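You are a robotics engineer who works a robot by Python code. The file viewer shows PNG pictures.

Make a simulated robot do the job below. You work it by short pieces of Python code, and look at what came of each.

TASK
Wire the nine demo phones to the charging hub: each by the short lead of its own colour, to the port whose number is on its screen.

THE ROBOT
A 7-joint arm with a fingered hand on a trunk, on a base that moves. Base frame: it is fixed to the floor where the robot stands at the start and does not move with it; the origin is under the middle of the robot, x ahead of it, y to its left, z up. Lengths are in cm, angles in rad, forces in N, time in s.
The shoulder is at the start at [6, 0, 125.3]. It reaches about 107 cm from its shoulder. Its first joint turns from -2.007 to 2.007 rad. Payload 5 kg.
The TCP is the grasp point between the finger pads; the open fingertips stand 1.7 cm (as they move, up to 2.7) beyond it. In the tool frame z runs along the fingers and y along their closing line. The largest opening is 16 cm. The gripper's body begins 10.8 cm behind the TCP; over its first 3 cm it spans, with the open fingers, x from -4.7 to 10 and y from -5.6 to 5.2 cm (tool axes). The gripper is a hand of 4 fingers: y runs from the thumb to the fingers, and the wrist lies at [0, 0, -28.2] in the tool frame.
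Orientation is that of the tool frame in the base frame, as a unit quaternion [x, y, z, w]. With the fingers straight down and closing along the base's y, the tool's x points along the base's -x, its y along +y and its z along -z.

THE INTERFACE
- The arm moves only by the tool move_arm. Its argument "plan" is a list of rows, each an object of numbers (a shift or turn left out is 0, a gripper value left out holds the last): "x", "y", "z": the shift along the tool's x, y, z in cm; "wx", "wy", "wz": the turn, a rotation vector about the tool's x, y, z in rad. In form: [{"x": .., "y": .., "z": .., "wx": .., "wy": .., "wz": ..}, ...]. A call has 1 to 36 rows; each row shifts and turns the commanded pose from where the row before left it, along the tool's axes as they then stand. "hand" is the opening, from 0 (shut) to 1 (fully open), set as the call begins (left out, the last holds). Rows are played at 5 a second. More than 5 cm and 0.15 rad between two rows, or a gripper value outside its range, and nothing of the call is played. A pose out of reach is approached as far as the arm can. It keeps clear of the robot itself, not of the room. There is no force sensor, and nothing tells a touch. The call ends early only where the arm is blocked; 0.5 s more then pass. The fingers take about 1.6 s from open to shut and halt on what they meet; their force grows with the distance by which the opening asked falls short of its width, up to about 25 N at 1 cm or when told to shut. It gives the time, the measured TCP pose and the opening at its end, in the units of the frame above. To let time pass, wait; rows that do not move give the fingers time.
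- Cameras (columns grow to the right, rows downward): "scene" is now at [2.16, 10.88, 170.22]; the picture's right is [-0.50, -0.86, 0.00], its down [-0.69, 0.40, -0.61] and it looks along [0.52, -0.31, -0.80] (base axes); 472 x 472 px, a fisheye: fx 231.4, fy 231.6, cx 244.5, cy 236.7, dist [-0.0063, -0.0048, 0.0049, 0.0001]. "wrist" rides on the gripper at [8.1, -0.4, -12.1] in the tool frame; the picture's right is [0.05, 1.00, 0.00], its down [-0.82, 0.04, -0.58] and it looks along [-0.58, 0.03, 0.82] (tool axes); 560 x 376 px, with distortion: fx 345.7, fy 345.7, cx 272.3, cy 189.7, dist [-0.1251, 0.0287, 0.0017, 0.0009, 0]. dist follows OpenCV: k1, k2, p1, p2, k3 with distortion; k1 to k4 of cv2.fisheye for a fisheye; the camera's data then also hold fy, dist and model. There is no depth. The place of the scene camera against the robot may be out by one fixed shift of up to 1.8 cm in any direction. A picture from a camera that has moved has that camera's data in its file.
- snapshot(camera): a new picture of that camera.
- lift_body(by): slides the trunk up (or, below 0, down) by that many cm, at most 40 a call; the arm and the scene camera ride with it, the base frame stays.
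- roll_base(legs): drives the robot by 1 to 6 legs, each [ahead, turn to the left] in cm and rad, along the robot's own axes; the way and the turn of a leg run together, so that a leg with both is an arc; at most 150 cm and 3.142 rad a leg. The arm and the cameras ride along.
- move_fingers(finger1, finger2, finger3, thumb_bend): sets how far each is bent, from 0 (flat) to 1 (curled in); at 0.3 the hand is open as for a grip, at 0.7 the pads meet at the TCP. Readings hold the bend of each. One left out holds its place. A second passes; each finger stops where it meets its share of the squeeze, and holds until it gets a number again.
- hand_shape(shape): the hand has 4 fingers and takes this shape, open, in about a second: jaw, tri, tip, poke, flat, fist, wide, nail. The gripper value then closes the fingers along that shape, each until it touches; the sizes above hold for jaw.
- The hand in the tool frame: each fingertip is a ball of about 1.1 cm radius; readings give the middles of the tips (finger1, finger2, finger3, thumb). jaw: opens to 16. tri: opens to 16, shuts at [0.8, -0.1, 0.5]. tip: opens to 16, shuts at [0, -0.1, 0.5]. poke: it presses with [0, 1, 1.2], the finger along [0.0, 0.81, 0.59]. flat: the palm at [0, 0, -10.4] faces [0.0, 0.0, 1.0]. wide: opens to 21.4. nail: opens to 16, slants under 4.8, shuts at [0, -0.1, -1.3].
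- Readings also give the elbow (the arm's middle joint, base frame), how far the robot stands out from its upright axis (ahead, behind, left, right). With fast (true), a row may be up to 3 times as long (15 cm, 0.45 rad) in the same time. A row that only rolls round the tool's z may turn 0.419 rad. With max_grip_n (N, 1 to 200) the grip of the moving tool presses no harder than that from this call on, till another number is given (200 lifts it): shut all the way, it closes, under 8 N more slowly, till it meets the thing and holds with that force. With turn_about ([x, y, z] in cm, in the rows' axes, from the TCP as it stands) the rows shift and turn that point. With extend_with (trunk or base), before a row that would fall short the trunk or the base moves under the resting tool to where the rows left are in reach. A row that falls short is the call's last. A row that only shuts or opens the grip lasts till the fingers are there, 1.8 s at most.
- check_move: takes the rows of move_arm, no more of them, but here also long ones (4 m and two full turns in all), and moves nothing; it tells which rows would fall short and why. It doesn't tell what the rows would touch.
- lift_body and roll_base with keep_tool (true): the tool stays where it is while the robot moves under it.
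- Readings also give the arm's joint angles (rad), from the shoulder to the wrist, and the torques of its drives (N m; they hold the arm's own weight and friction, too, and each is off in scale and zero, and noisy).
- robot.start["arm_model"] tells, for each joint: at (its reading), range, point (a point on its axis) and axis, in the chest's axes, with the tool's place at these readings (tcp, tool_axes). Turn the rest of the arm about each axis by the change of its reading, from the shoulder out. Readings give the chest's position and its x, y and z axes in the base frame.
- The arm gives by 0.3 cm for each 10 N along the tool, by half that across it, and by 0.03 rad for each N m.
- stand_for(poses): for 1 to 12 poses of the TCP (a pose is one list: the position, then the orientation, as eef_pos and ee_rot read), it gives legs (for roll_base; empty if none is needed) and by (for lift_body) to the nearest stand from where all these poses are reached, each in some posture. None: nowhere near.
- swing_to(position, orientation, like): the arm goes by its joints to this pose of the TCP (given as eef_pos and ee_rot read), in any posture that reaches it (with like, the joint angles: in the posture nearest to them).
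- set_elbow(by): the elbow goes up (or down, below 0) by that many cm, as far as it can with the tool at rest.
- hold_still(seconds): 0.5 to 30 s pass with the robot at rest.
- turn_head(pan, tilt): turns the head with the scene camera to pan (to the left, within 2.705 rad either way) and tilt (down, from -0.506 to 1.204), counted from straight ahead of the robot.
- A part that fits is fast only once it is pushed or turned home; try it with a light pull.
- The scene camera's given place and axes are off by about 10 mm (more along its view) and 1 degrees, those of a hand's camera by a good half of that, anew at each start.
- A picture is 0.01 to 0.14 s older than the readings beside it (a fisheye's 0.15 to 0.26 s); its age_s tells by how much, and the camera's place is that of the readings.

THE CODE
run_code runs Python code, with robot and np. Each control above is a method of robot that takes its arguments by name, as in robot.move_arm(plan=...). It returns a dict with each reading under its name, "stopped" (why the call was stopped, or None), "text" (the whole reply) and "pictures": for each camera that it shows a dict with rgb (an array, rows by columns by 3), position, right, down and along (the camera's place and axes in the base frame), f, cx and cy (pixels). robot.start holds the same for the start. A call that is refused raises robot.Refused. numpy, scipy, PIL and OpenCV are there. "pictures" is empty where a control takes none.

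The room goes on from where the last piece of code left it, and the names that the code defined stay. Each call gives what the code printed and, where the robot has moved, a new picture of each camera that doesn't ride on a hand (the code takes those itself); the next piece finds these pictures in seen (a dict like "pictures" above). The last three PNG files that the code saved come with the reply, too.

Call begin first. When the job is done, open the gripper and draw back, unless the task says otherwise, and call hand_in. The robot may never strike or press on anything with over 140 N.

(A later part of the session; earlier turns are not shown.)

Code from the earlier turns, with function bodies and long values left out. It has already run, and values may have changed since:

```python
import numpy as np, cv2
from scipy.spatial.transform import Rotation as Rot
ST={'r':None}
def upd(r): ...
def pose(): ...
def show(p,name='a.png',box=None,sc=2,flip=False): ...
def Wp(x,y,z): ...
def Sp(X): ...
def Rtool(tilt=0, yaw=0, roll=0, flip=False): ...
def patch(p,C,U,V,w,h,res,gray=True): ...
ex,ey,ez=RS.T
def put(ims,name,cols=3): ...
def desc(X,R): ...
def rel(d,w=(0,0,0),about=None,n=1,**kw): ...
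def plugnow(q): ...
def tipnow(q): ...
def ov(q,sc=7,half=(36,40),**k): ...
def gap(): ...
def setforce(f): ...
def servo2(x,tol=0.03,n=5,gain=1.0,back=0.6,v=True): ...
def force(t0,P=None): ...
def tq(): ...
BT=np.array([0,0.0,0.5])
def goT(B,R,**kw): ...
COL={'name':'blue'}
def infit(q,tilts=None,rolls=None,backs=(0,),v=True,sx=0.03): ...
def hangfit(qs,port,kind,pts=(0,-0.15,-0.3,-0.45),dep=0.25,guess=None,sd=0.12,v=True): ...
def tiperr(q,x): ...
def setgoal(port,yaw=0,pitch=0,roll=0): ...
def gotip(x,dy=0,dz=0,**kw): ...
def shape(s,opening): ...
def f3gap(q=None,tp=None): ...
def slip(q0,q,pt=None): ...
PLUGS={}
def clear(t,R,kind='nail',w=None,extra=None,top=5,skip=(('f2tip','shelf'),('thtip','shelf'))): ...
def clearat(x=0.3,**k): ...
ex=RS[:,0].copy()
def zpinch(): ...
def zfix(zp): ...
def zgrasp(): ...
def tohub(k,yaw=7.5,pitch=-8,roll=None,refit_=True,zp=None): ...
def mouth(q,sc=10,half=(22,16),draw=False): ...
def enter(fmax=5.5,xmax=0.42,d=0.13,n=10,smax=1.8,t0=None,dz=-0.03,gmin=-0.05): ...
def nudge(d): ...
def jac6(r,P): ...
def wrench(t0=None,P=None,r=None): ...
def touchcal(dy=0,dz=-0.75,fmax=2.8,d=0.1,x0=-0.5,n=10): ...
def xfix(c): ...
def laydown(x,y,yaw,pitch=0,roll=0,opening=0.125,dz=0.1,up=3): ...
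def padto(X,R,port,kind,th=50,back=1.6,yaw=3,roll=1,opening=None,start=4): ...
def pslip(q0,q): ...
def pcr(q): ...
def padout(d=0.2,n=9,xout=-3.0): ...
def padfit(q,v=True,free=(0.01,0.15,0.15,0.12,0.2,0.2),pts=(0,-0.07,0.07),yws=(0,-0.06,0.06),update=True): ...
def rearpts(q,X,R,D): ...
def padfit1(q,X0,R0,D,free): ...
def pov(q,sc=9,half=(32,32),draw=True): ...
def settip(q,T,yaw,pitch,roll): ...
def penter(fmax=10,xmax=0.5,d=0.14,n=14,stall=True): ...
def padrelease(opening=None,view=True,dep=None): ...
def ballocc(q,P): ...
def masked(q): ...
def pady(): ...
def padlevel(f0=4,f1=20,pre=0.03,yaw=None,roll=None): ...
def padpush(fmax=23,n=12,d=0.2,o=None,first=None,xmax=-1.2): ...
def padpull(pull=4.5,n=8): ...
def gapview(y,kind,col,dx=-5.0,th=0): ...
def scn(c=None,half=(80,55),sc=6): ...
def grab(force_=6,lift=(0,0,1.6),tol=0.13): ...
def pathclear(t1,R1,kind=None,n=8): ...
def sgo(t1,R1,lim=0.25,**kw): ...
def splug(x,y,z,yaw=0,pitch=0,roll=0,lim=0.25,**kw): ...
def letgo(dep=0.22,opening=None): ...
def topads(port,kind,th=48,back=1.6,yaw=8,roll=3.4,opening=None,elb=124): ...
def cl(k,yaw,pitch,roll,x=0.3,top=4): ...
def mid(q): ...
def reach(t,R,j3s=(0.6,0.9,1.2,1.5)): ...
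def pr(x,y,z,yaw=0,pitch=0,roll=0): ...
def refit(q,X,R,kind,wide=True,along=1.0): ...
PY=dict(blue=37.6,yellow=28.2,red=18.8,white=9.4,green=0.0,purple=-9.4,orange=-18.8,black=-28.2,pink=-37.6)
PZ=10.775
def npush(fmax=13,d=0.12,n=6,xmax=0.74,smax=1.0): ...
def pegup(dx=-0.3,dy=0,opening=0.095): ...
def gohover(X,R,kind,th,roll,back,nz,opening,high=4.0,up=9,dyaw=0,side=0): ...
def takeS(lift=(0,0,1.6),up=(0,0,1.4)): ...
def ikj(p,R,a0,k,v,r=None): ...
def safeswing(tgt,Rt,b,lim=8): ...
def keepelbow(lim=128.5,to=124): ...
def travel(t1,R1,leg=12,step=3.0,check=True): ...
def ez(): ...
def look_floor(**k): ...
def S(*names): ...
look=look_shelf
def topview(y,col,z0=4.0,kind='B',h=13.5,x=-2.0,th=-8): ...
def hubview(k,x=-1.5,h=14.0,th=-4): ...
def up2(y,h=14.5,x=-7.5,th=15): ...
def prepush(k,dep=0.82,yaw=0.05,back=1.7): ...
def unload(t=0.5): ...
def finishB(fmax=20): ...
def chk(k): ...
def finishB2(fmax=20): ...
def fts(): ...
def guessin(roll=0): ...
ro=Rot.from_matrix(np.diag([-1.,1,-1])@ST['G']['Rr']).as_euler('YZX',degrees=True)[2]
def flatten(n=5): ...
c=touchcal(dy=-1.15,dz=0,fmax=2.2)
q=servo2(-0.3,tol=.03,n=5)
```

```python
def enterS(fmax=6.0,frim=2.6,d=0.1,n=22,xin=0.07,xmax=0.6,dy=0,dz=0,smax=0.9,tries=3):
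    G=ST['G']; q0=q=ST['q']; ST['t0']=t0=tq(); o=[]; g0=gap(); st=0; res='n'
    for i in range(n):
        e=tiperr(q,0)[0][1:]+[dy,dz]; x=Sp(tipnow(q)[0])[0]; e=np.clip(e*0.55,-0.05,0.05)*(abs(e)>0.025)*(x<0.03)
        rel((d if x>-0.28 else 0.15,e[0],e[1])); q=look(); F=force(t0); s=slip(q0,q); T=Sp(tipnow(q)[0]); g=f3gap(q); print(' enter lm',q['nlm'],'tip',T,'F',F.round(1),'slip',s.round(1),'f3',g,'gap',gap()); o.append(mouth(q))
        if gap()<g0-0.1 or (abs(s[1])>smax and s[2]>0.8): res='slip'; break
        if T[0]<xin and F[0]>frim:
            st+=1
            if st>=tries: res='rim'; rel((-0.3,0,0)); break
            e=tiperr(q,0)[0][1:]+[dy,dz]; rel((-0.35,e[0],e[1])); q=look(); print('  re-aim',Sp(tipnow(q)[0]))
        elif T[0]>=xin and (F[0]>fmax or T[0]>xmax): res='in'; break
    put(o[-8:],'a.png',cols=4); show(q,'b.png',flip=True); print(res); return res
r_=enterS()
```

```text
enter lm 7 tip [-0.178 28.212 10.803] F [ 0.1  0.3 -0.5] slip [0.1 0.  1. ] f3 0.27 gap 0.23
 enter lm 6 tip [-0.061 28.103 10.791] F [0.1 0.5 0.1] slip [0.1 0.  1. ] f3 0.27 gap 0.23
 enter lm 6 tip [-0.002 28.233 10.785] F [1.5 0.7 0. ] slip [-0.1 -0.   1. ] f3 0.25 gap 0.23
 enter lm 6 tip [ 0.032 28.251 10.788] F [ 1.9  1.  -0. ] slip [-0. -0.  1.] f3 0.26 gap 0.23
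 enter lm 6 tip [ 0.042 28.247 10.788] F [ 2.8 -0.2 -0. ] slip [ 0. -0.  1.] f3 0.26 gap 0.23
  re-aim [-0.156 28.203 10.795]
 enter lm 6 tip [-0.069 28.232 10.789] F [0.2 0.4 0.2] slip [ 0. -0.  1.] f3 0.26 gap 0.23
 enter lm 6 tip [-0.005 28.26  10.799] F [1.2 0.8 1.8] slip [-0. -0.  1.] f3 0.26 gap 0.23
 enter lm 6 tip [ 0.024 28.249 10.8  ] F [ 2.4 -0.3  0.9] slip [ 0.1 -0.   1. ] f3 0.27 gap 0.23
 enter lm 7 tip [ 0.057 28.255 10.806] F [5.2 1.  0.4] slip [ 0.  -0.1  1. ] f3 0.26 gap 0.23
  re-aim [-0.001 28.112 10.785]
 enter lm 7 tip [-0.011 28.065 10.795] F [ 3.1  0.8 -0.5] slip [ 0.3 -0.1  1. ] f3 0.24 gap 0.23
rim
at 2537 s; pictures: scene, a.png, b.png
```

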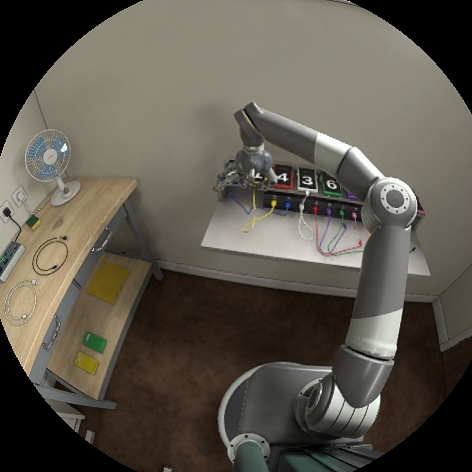

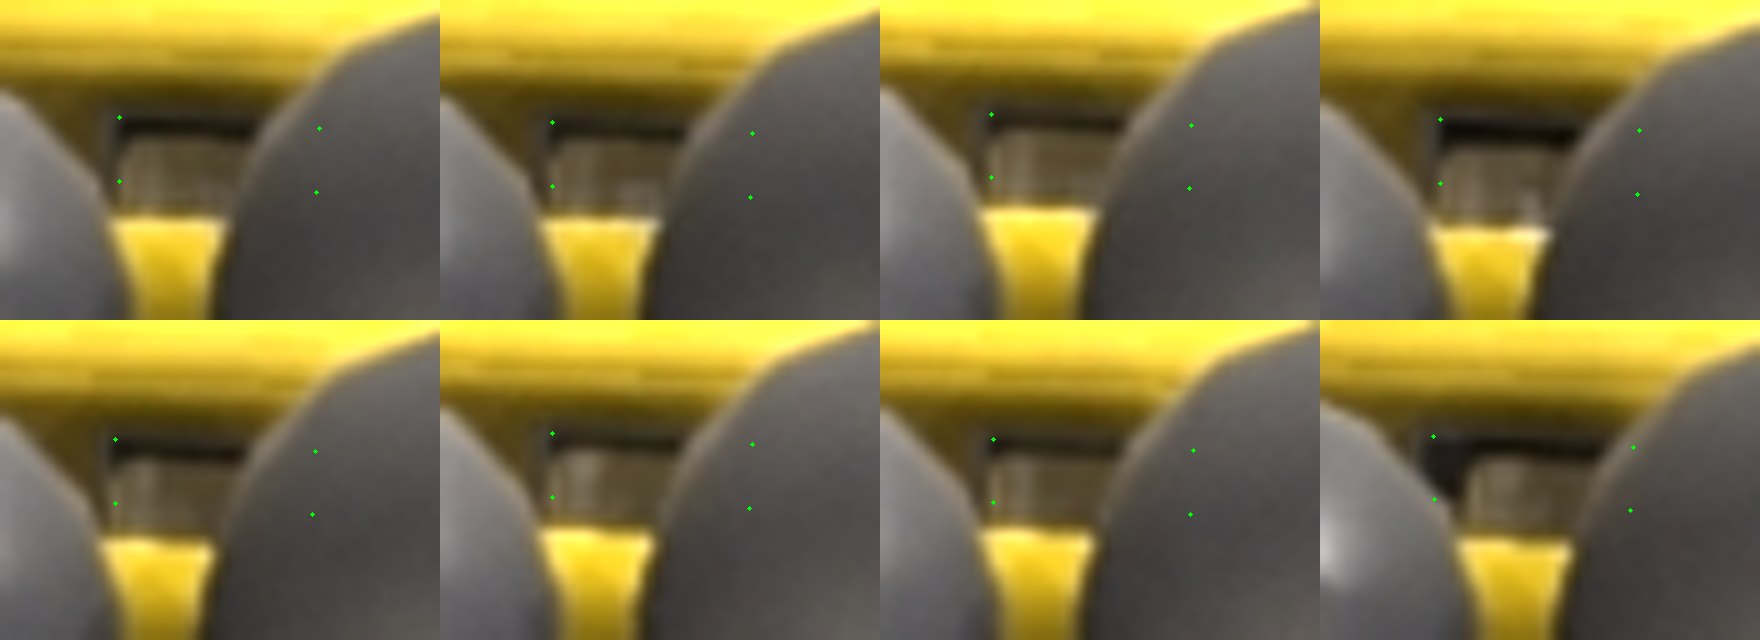

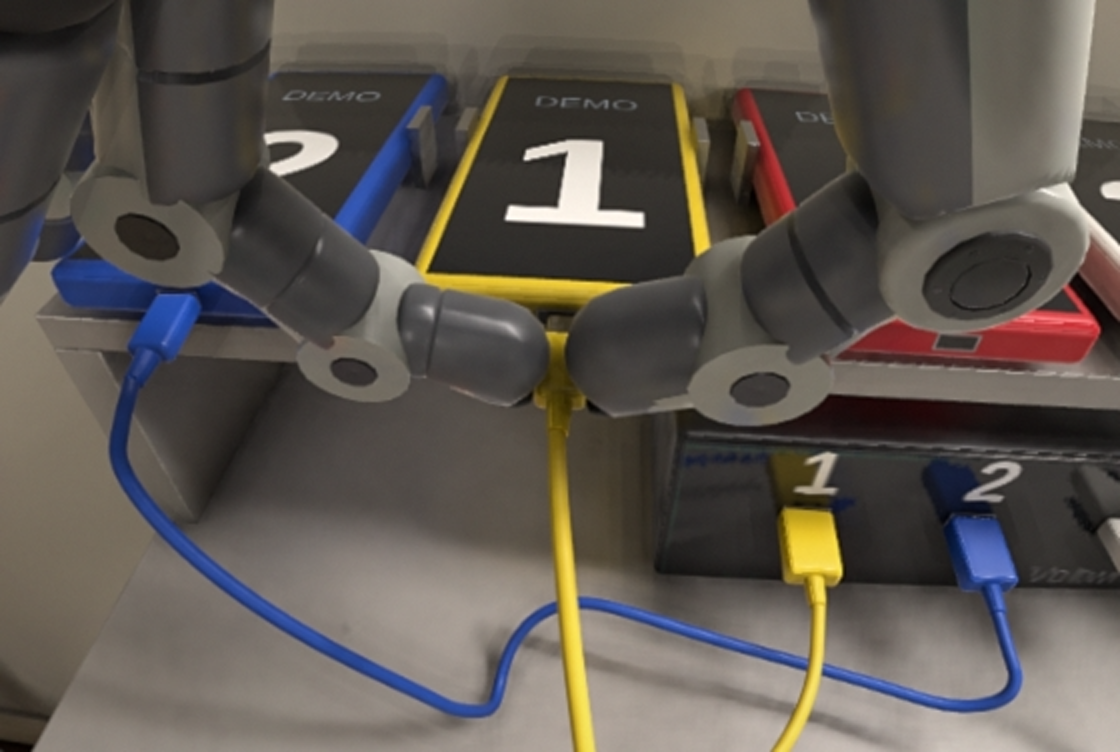

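```python
P0=ST['G']['port']; ST['G']['port']=(P0[0]-0.03,P0[1]); rel((-0.3,0,0)); q=servo2(-0.25,tol=.03,n=5); ST['G']['port']=P0
r_=enterS(frim=5.0,dy=-0.02,tries=1,fmax=6.0)
```

```text
servo 0 lm 5 tip [-0.528 28.172 10.771] rot [-0.3  0.1 -0.1]
  servo 1 lm 4 tip [-0.312 28.083 10.714] rot [-0.1  0.  -0. ]
  servo 2 lm 7 tip [-0.242 28.185 10.855] rot [-0.2 -0.1 -0. ]
  servo 3 lm 4 tip [-0.312 28.147 10.769] rot [-0.3 -0.  -0.1]
 enter lm 6 tip [-0.109 28.199 10.789] F [-0.4 -0.2  0.1] slip [-0.  0.  1.] f3 0.25 gap 0.23
 enter lm 6 tip [-0.038 28.221 10.788] F [0.7 0.2 0.1] slip [-0. -0.  1.] f3 0.25 gap 0.23
 enter lm 6 tip [ 0.013 28.192 10.789] F [ 1.9 -0.6  0.3] slip [ 0.1 -0.1  1. ] f3 0.25 gap 0.23
 enter lm 6 tip [ 0.046 28.197 10.805] F [2.5 0.2 0.3] slip [-0. -0.  1.] f3 0.27 gap 0.23
 enter lm 6 tip [ 0.112 28.189 10.776] F [ 4.3 -0.3 -0.9] slip [-0. -0.  1.] f3 0.23 gap 0.23
 enter lm 7 tip [ 0.116 28.187 10.776] F [ 5.5 -0.1 -1.4] slip [ 0.1 -0.   1. ] f3 0.23 gap 0.23
 enter lm 5 tip [ 0.162 28.187 10.793] F [7.1 0.5 1. ] slip [-0.  -0.1  1. ] f3 0.26 gap 0.23
in
at 2544 s; pictures: scene, a.png, b.png
```

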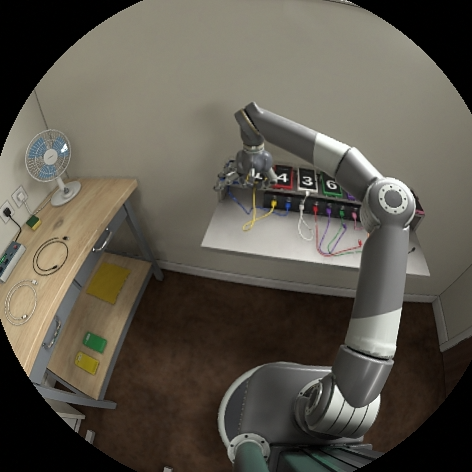

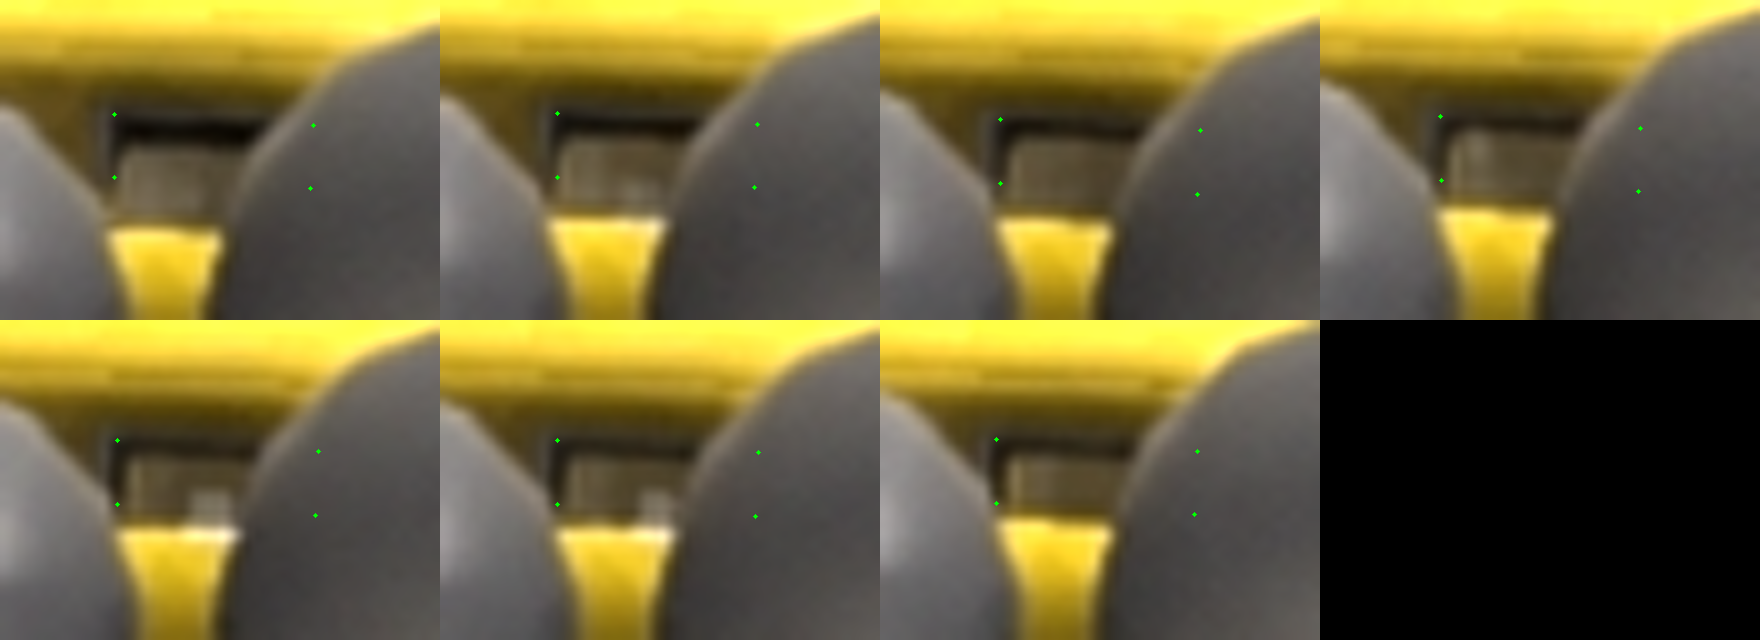

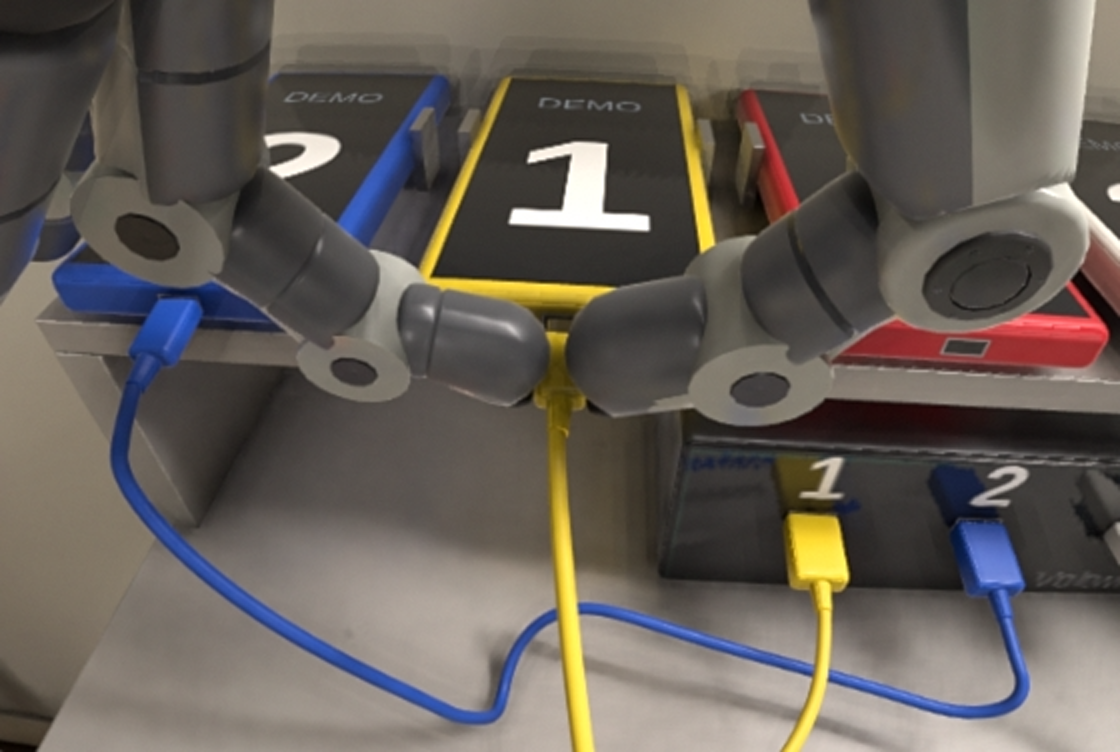

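```python
X,R=letgo(0.17)
```

```text
hang depth 0.20 pos [-0.499 28.066 10.642] yaw 8.7 pitch(down+) -12.6 roll -1.0 5.37
at 2548 s; pictures: scene, a.png, b.png
```

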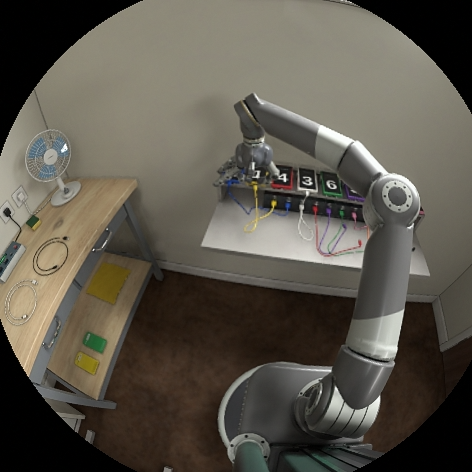

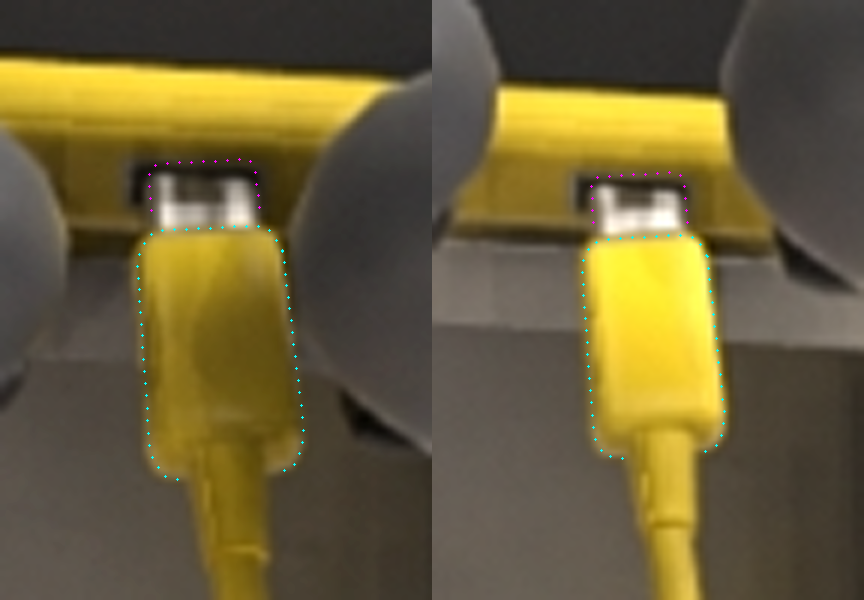

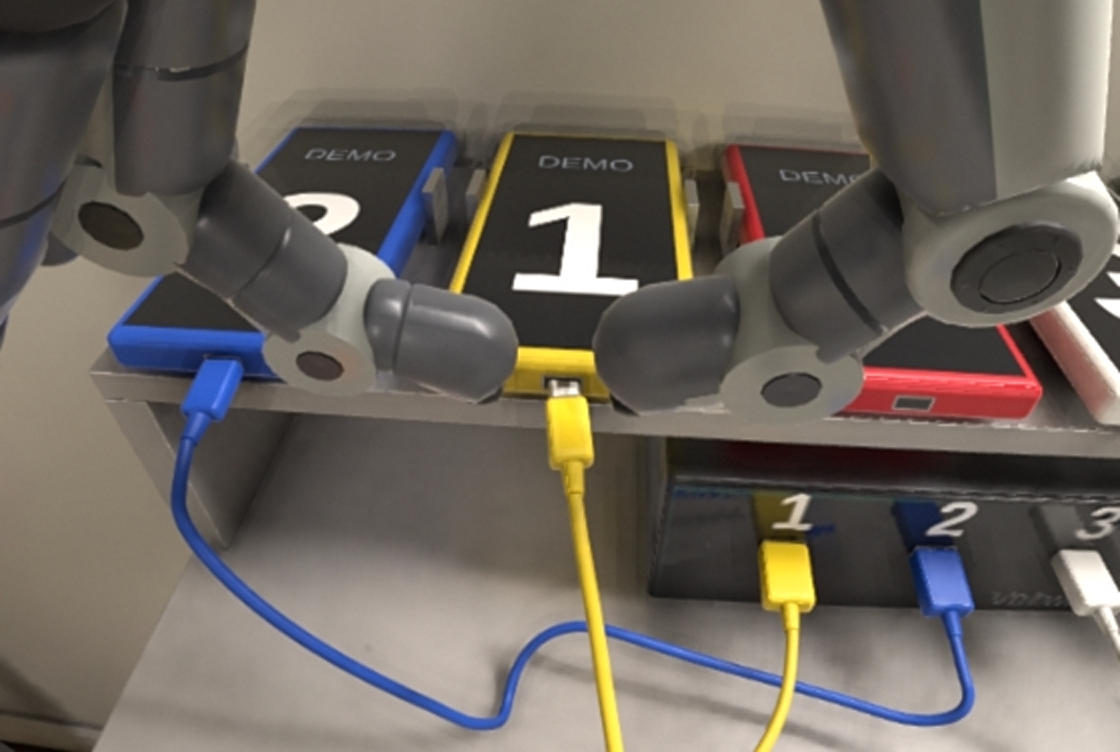

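```python
def padcheck(X,R,th=40,back=1.45,yaw=2,roll=3.4,w=1.84):
    Rt=Rtool(np.radians(th),np.radians(yaw),np.radians(roll)); B=X-R[:,0]*back
    return [clear(B-Rt[:,2]*s-Rt@BT,Rt,'tip',w,top=2) for s in (0,1.2,4)]
c=padcheck(X,R); print(c)
if min(a[0][0] for a in c)>0.3: topads((PY['yellow'],PZ),'S',th=40,back=1.45,yaw=2,roll=3.4,elb=126)
```

```text
[[(0.69, 'thtip', 'phones'), (0.85, 'f2tip', 'phones')], [(1.46, 'thtip', 'phones'), (1.62, 'f2tip', 'phones')], [(3.62, 'thtip', 'phones'), (3.82, 'f2tip', 'phones')]]
hang depth 0.20 pos [-0.5   28.069 10.642] yaw 9.7 pitch(down+) -12.4 roll -0.7 3.37
[(0.69, 'thtip', 'phones'), (0.85, 'f2tip', 'phones'), (1.41, 'thtip', 'upper'), (1.6, 'f2tip', 'upper')]
pads at [-1.871 27.99  10.414] err [-0.03 -0.08 -0.08] lm 4 F [-1.2 -0.5  1.1] [0.483, 0.864, 1.442, 1.777, -1.929, 1.264, -0.506]
at 2558 s; pictures: scene, a.png, b.png
```

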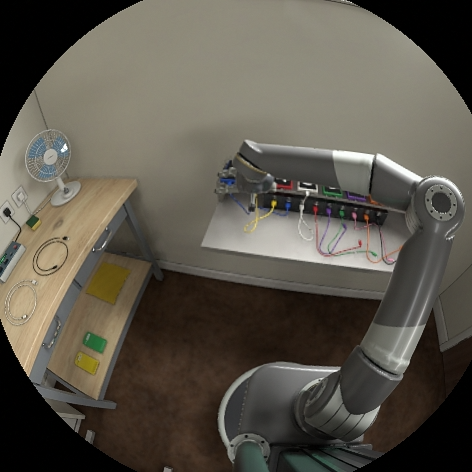

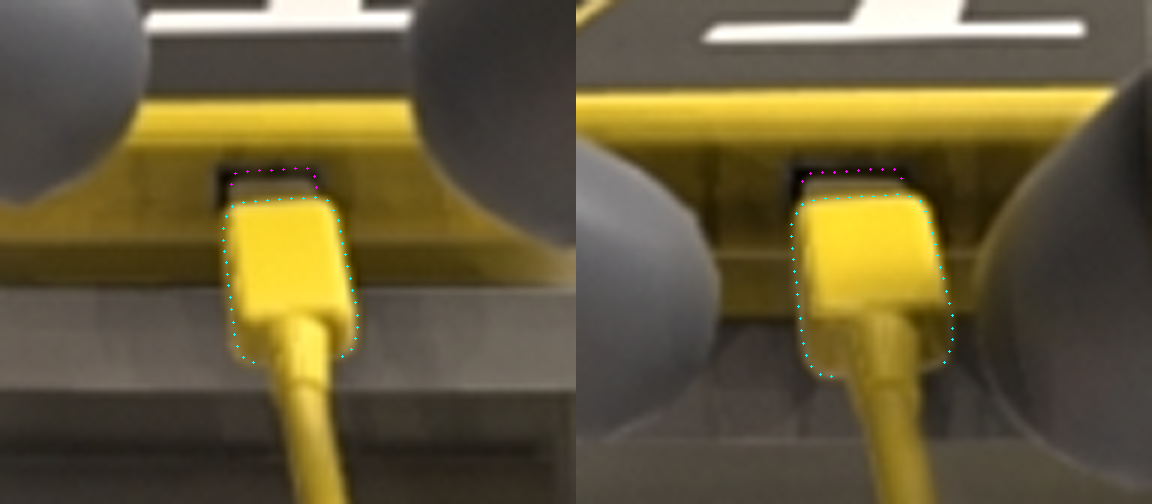

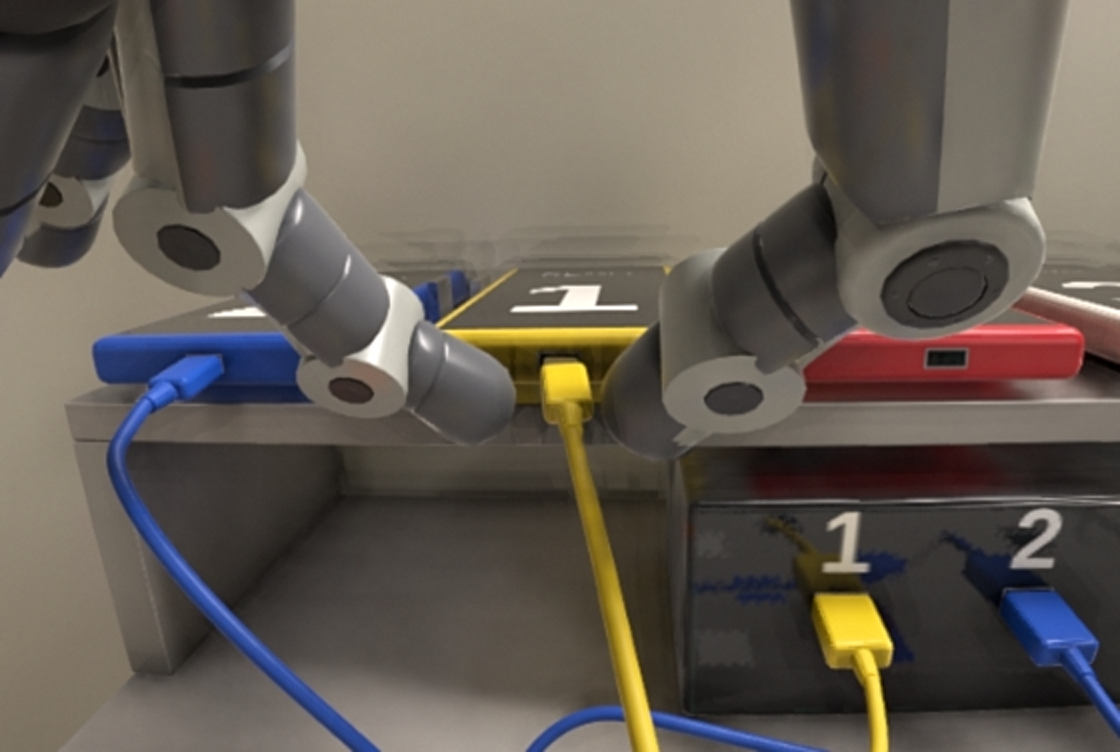

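```python
o=padlevel(); o=padpush(fmax=18,d=0.18,xmax=-1.22,o=o); put(o[-8:],'a.png',cols=4)
```

```text
shut [-1.891 27.984 10.392] 0.54 level [-1.97  28.2   10.772] 0.58 F [ 0.7  1.7 -0.2] [0.02, 0.69, 0.02, 0.68] 0.06
 push lm 6 [-1.958 28.224 10.752] F [ 3.6  2.4 -0.6] slip [ 0.2 -0.2  1. ] f3 2.8
 push lm 5 [-1.838 28.242 10.84 ] F [6.7 2.5 0.6] slip [0.8 0.2 1. ] f3 2.85
 push lm 4 [-1.788 28.24  10.781] F [9.7 2.6 0.5] slip [ 1.  -0.5  1. ] f3 2.8
 push lm 4 [-1.767 28.278 10.843] F [11.3  2.5  0.5] slip [ 1.1 -0.2  1. ] f3 2.8
 push lm 5 [-1.595 28.253 10.727] F [13.8  3.5  0.5] slip [ 1.5 -0.8  1. ] f3 2.64
 push lm 4 [-1.47  28.276 10.675] F [16.2  4.1 -0. ] slip [ 1.6 -1.2  1. ] f3 2.56
 push lm 4 [-1.459 28.314 10.727] F [17.3  4.2  1.8] slip [ 1.4 -1.1  1. ] f3 2.6
 push lm 5 [-1.359 28.341 10.651] F [21.4  4.4  1.7] slip [-0.5 -1.4  1. ] f3 2.52
at 2566 s; pictures: scene, a.png
```

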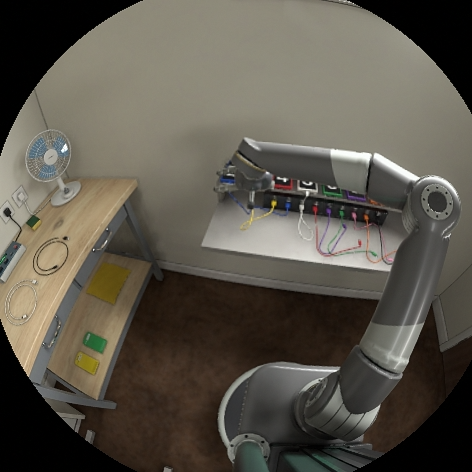

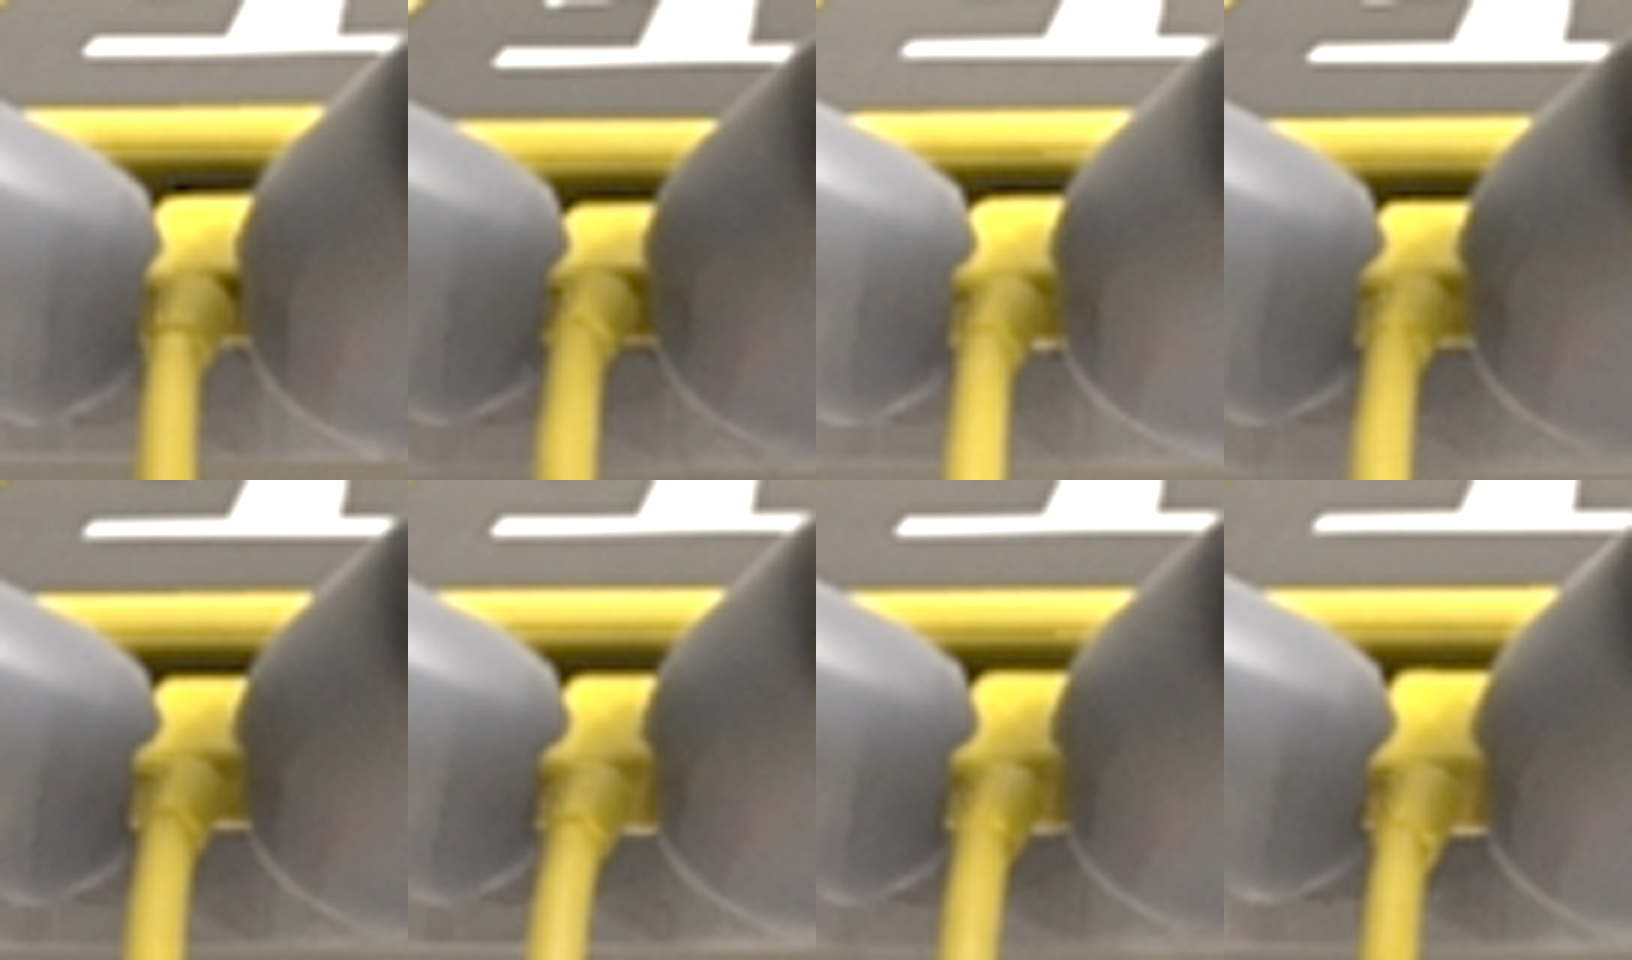

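```python
padpull(pull=2.8); o=padpush(fmax=17,d=0.25,xmax=-1.22); unload(); X,R=padrelease()
def phoneview(c,x=-1.0,h=14.3,th=-4):
    Rt=Rtool(np.radians(th),0,0); B=Wp(x+4.0,PY[c]-0.6,h); keepelbow(); sgo(B-Rt@BT,Rt); q=look(); COL['name']=c
    X,R=hangfit([q],(PY[c],PZ),'S',pts=(0,),dep=0.68,sd=0.3)
    C=Wp(-1.0,PY[c],PZ+0.31); im=patch(q,C,-ey,-ex,3.0,4.4,0.01,False)[0]; im=np.clip(im*1.0*max(1,min(3,170/np.percentile(im.max(2),80))),0,255).astype(np.uint8).copy()
    cv2.line(im,(0,120),(25,120),(0,255,0),1); cv2.line(im,(275,120),(300,120),(0,255,0),1); cv2.putText(im,'%s %.2f lm%d'%(c,ST['hang'][0],q['nlm']),(5,20),0,0.6,(255,255,0),2); return im,q
def addP(c):
    PLUGS['P'+c]=((-2.1,PY[c]-0.55,PZ-0.35),(0,PY[c]+0.55,PZ+0.35)); PLUGS['P'+c+'r']=((-3.2,PY[c]-0.25,PZ-0.3),(-2.0,PY[c]+0.25,PZ+0.25))
addP('yellow')
```

```text
back -0.7 [-1.418 28.265 10.696] F [ 7.5 -0.1  0.1]
 back -0.34 [-1.459 28.202 10.729] F [-1.3 -1.  -1.6]
 back -0.12 [-1.474 28.207 10.735] F [-4.  -1.1 -0.3]
 push lm 4 [-1.431 28.253 10.71 ] F [ 3.4  1.2 -1.2] slip [-0.1 -0.2  1. ] f3 2.64
 push lm 5 [-1.4   28.279 10.692] F [ 8.1  2.7 -0.4] slip [-0.1 -0.3  1. ] f3 2.6
 push lm 5 [-1.424 28.336 10.673] F [12.7  4.3 -0.2] slip [-0.2 -0.4  1. ] f3 2.55
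 push lm 5 [-1.364 28.362 10.694] F [20.4  4.9  1.9] slip [-1.5 -0.4  1. ] f3 2.58
 unload [ 1.5 -1.  -0.1]
hang depth 0.55 pos [-0.172 28.192 10.775] yaw 2.9 pitch(down+) 0.2 roll 3.6 2.64
at 2576 s; pictures: scene, a.png, b.png
```

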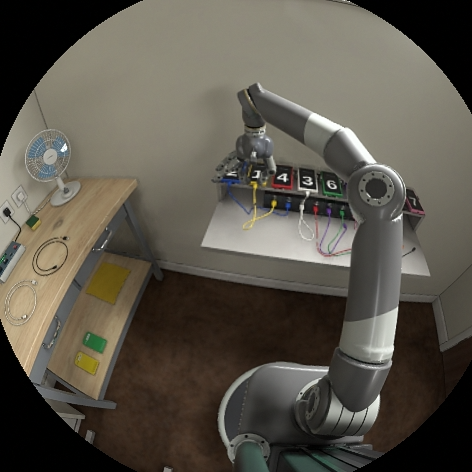

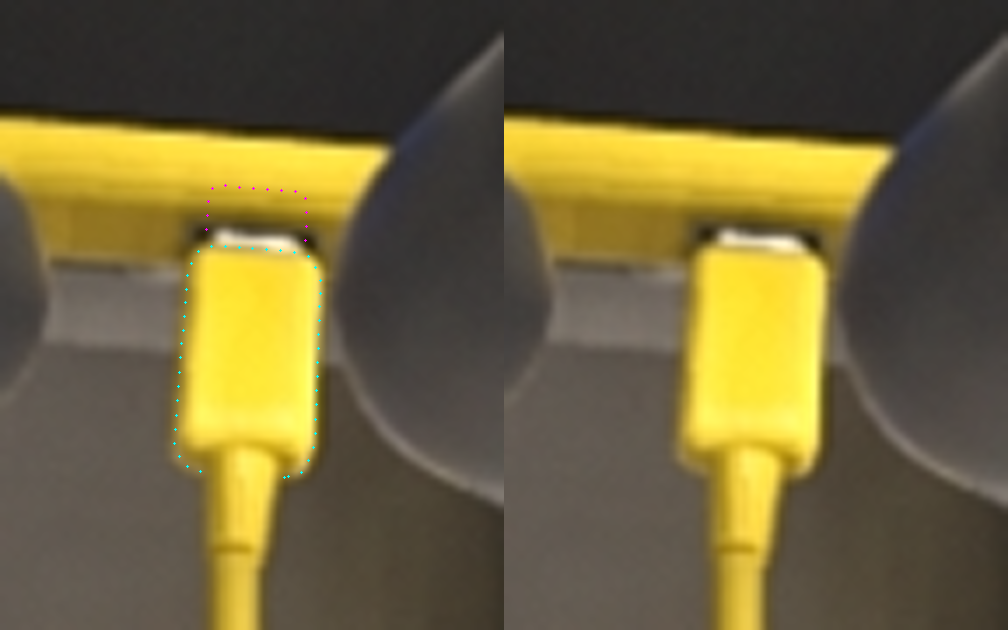

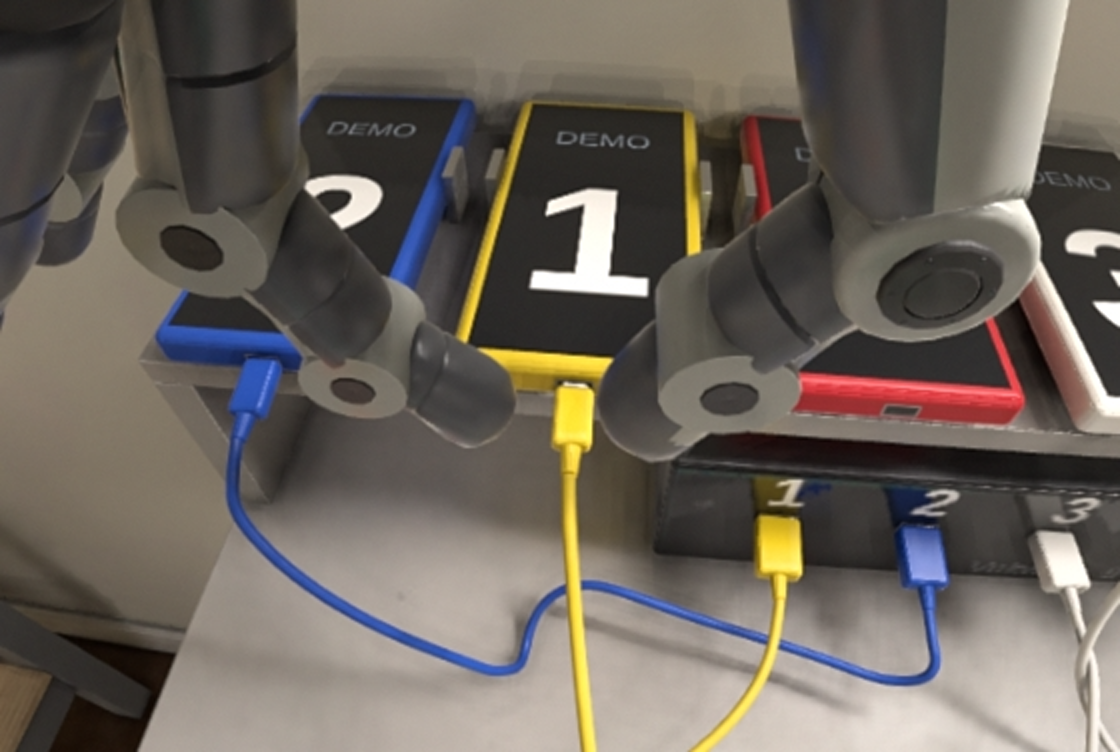

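```python
Rt=Rtool(np.radians(0),0,0); goT(Wp(-3,28,15.5),Rt); shape('tip',0.3)
pv=[phoneview(c) for c in ('blue','yellow','white')]
put([r[0] for r in pv],'a.png',cols=5); show(pv[1][1],'b.png',flip=True)
```

```text
goto err [-4.66 -4.83  0.71] 0.048
hang depth 0.66 pos [-0.055 37.54  10.779] yaw 7.1 pitch(down+) 3.5 roll 0.3 3.5
goto err [-3.39  4.31  0.51] 0.048
hang depth 0.69 pos [-0.022 28.165 10.743] yaw 5.8 pitch(down+) -14.5 roll 0.1 3.29
hang depth 0.76 pos [ 0.041  9.42  10.763] yaw -3.6 pitch(down+) -12.8 roll -0.5 8.0
at 2582 s; pictures: scene, a.png, b.png
```

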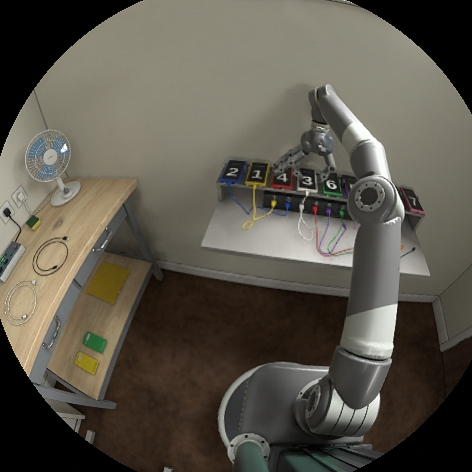

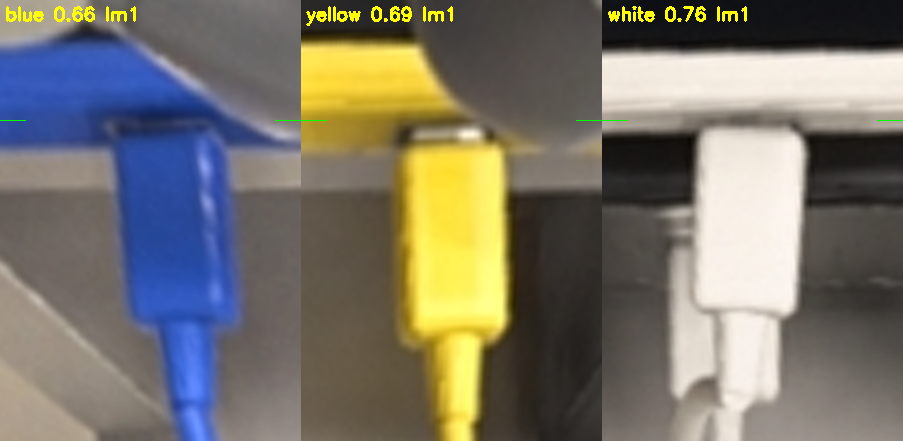

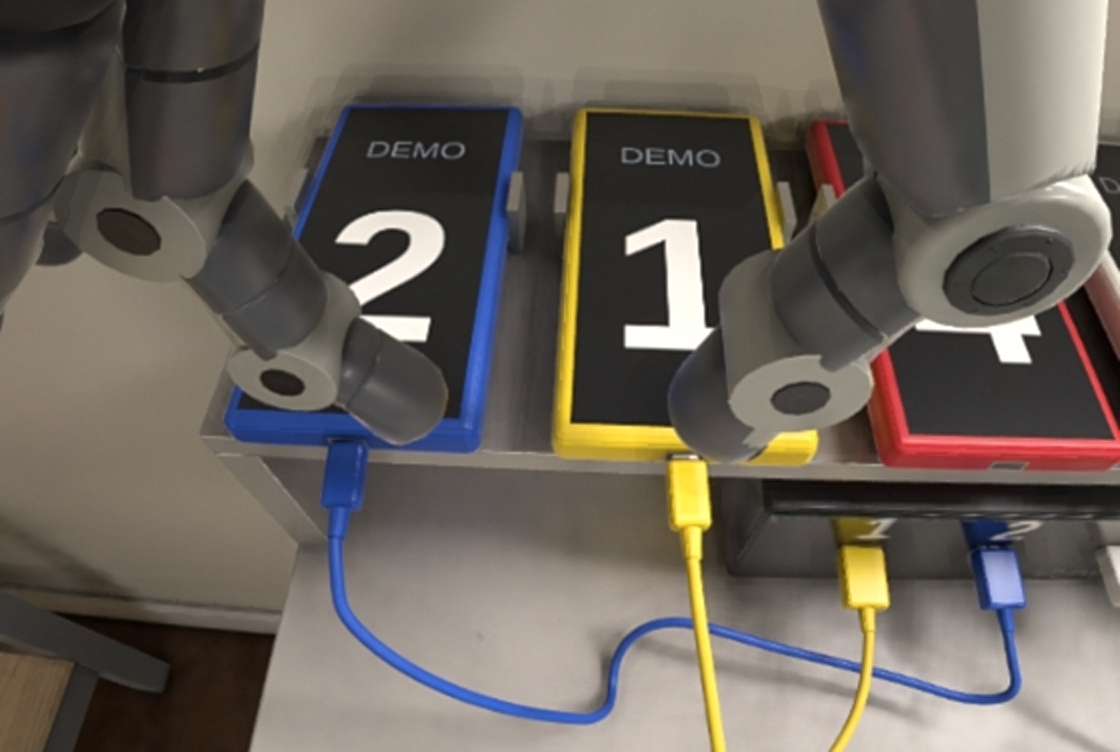

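```python
print(ST['r']['joint angles'],ST['r']['elbow'])
def prepushS(c,dep=0.6,yaw=0.05,back=1.68):
    COL['name']=c; ST['hang']=np.array([dep,yaw,-0.02,0,0,0]); p=Sp(pose()[0]+pose()[1]@BT); Rt=Rtool(np.radians(20),np.radians(2),np.radians(2))
    if p[0]>-6: sgo(Wp(-7,p[1],max(p[2],16))-Rt@BT,Rt)
    travel(Wp(-8,PY[c],16.5)-Rt@BT,Rt)
    topads((PY[c],PZ),'S',th=40,back=back,yaw=2,roll=3.4,elb=126)
prepushS('yellow',0.55)
```

```text
[0.154, 0.997, 0.897, 0.571, -1.524, 2.276, -2.091] [48.99, -14.71, 118.11]
hang depth 0.55 pos [-0.164 28.17  10.761] yaw 2.6 pitch(down+) -3.9 roll 1.0 1.8
[(0.34, 'f2tip', 'Pyellow'), (0.45, 'thtip', 'Pyellow'), (0.63, 'thtip', 'phones'), (0.65, 'f2tip', 'Pyellowr')]
pads at [-1.813 28.151 10.638] err [-0.03 -0.03  0.01] lm 5 F [-0.8 -0.3  0.9] [0.452, 0.75, 1.332, 1.77, -1.787, 1.129, -0.468]
at 2593 s; pictures: scene, a.png, b.png
```

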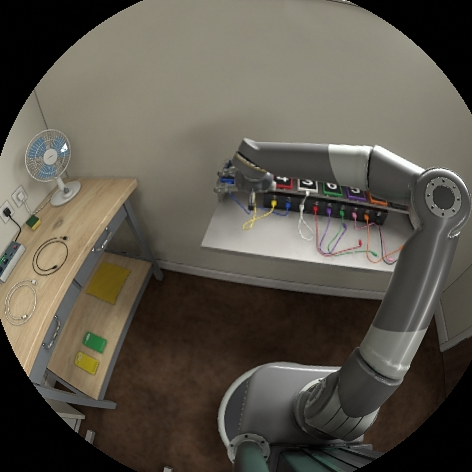

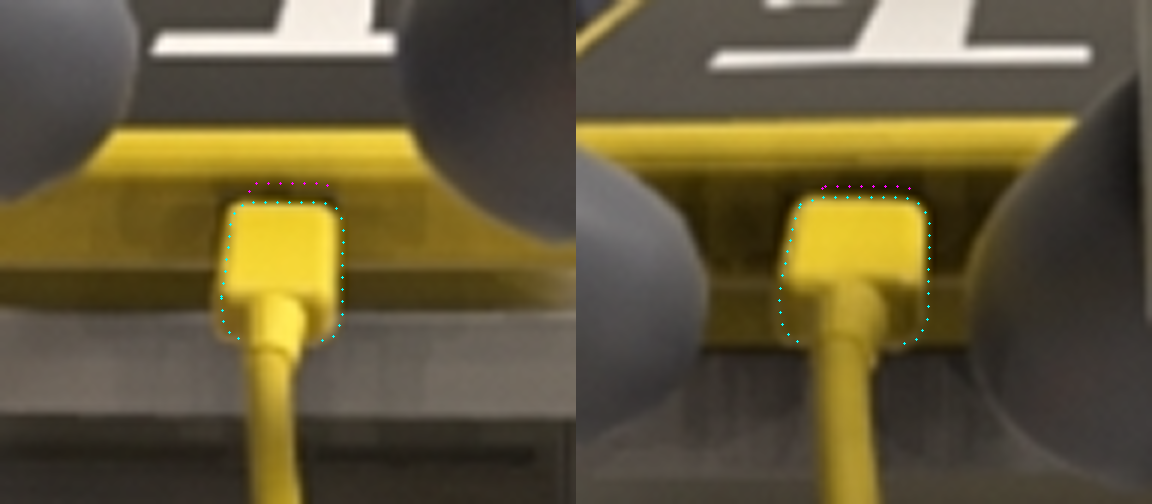

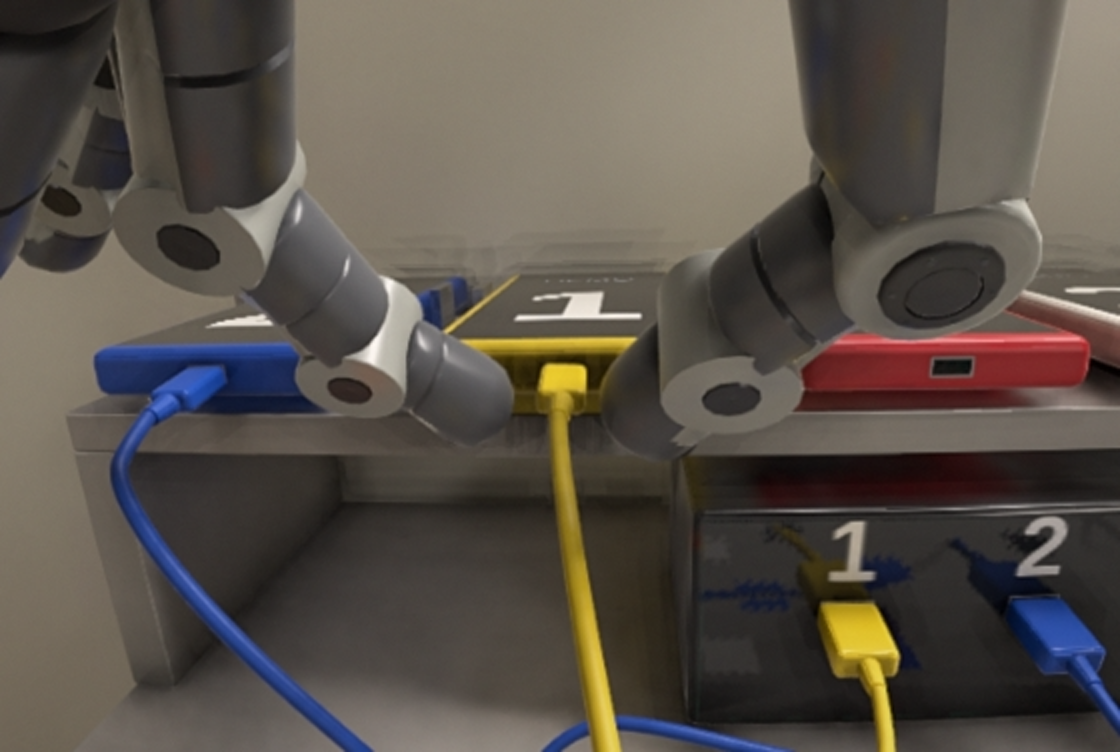

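```python
def finishS(fmax=19):
    o=padlevel(); o=padpush(fmax=fmax,o=o,xmax=-1.25,d=0.2); put(o[-8:],'c.png',cols=4); unload(); return padrelease()
X,R=finishS()
```

```text
shut [-1.853 28.146 10.673] 0.66 level [-1.772 28.238 10.737] 0.59 F [ 0.8  1.2 -0.2] [0.01, 0.69, 0.01, 0.68] 0.07
 push lm 4 [-1.699 28.23  10.781] F [ 5.8  2.3 -0.6] slip [ 0.7 -0.7  1. ] f3 2.62
 push lm 5 [-1.708 28.292 10.709] F [7.6 2.3 0.2] slip [ 1.1 -0.1  1. ] f3 2.53
 push lm 4 [-1.579 28.265 10.781] F [10.5  2.   0.5] slip [ 1.7 -0.9  1. ] f3 2.59
 push lm 4 [-1.499 28.239 10.761] F [13.1  1.8  0.5] slip [ 1.5 -1.   1. ] f3 2.54
 push lm 5 [-1.467 28.263 10.763] F [16.7  3.6  0.1] slip [ 1.9 -1.6  1. ] f3 2.52
 push lm 4 [-1.527 28.311 10.824] F [19.9  3.3  1.1] slip [ 2.  -1.5  1. ] f3 2.74
 unload [-0.8 -1.5 -0.1]
hang depth 0.72 pos [ 0.004 28.212 10.779] yaw 0.3 pitch(down+) 2.7 roll 0.7 2.07
at 2607 s; pictures: scene, c.png, a.png, b.png
```

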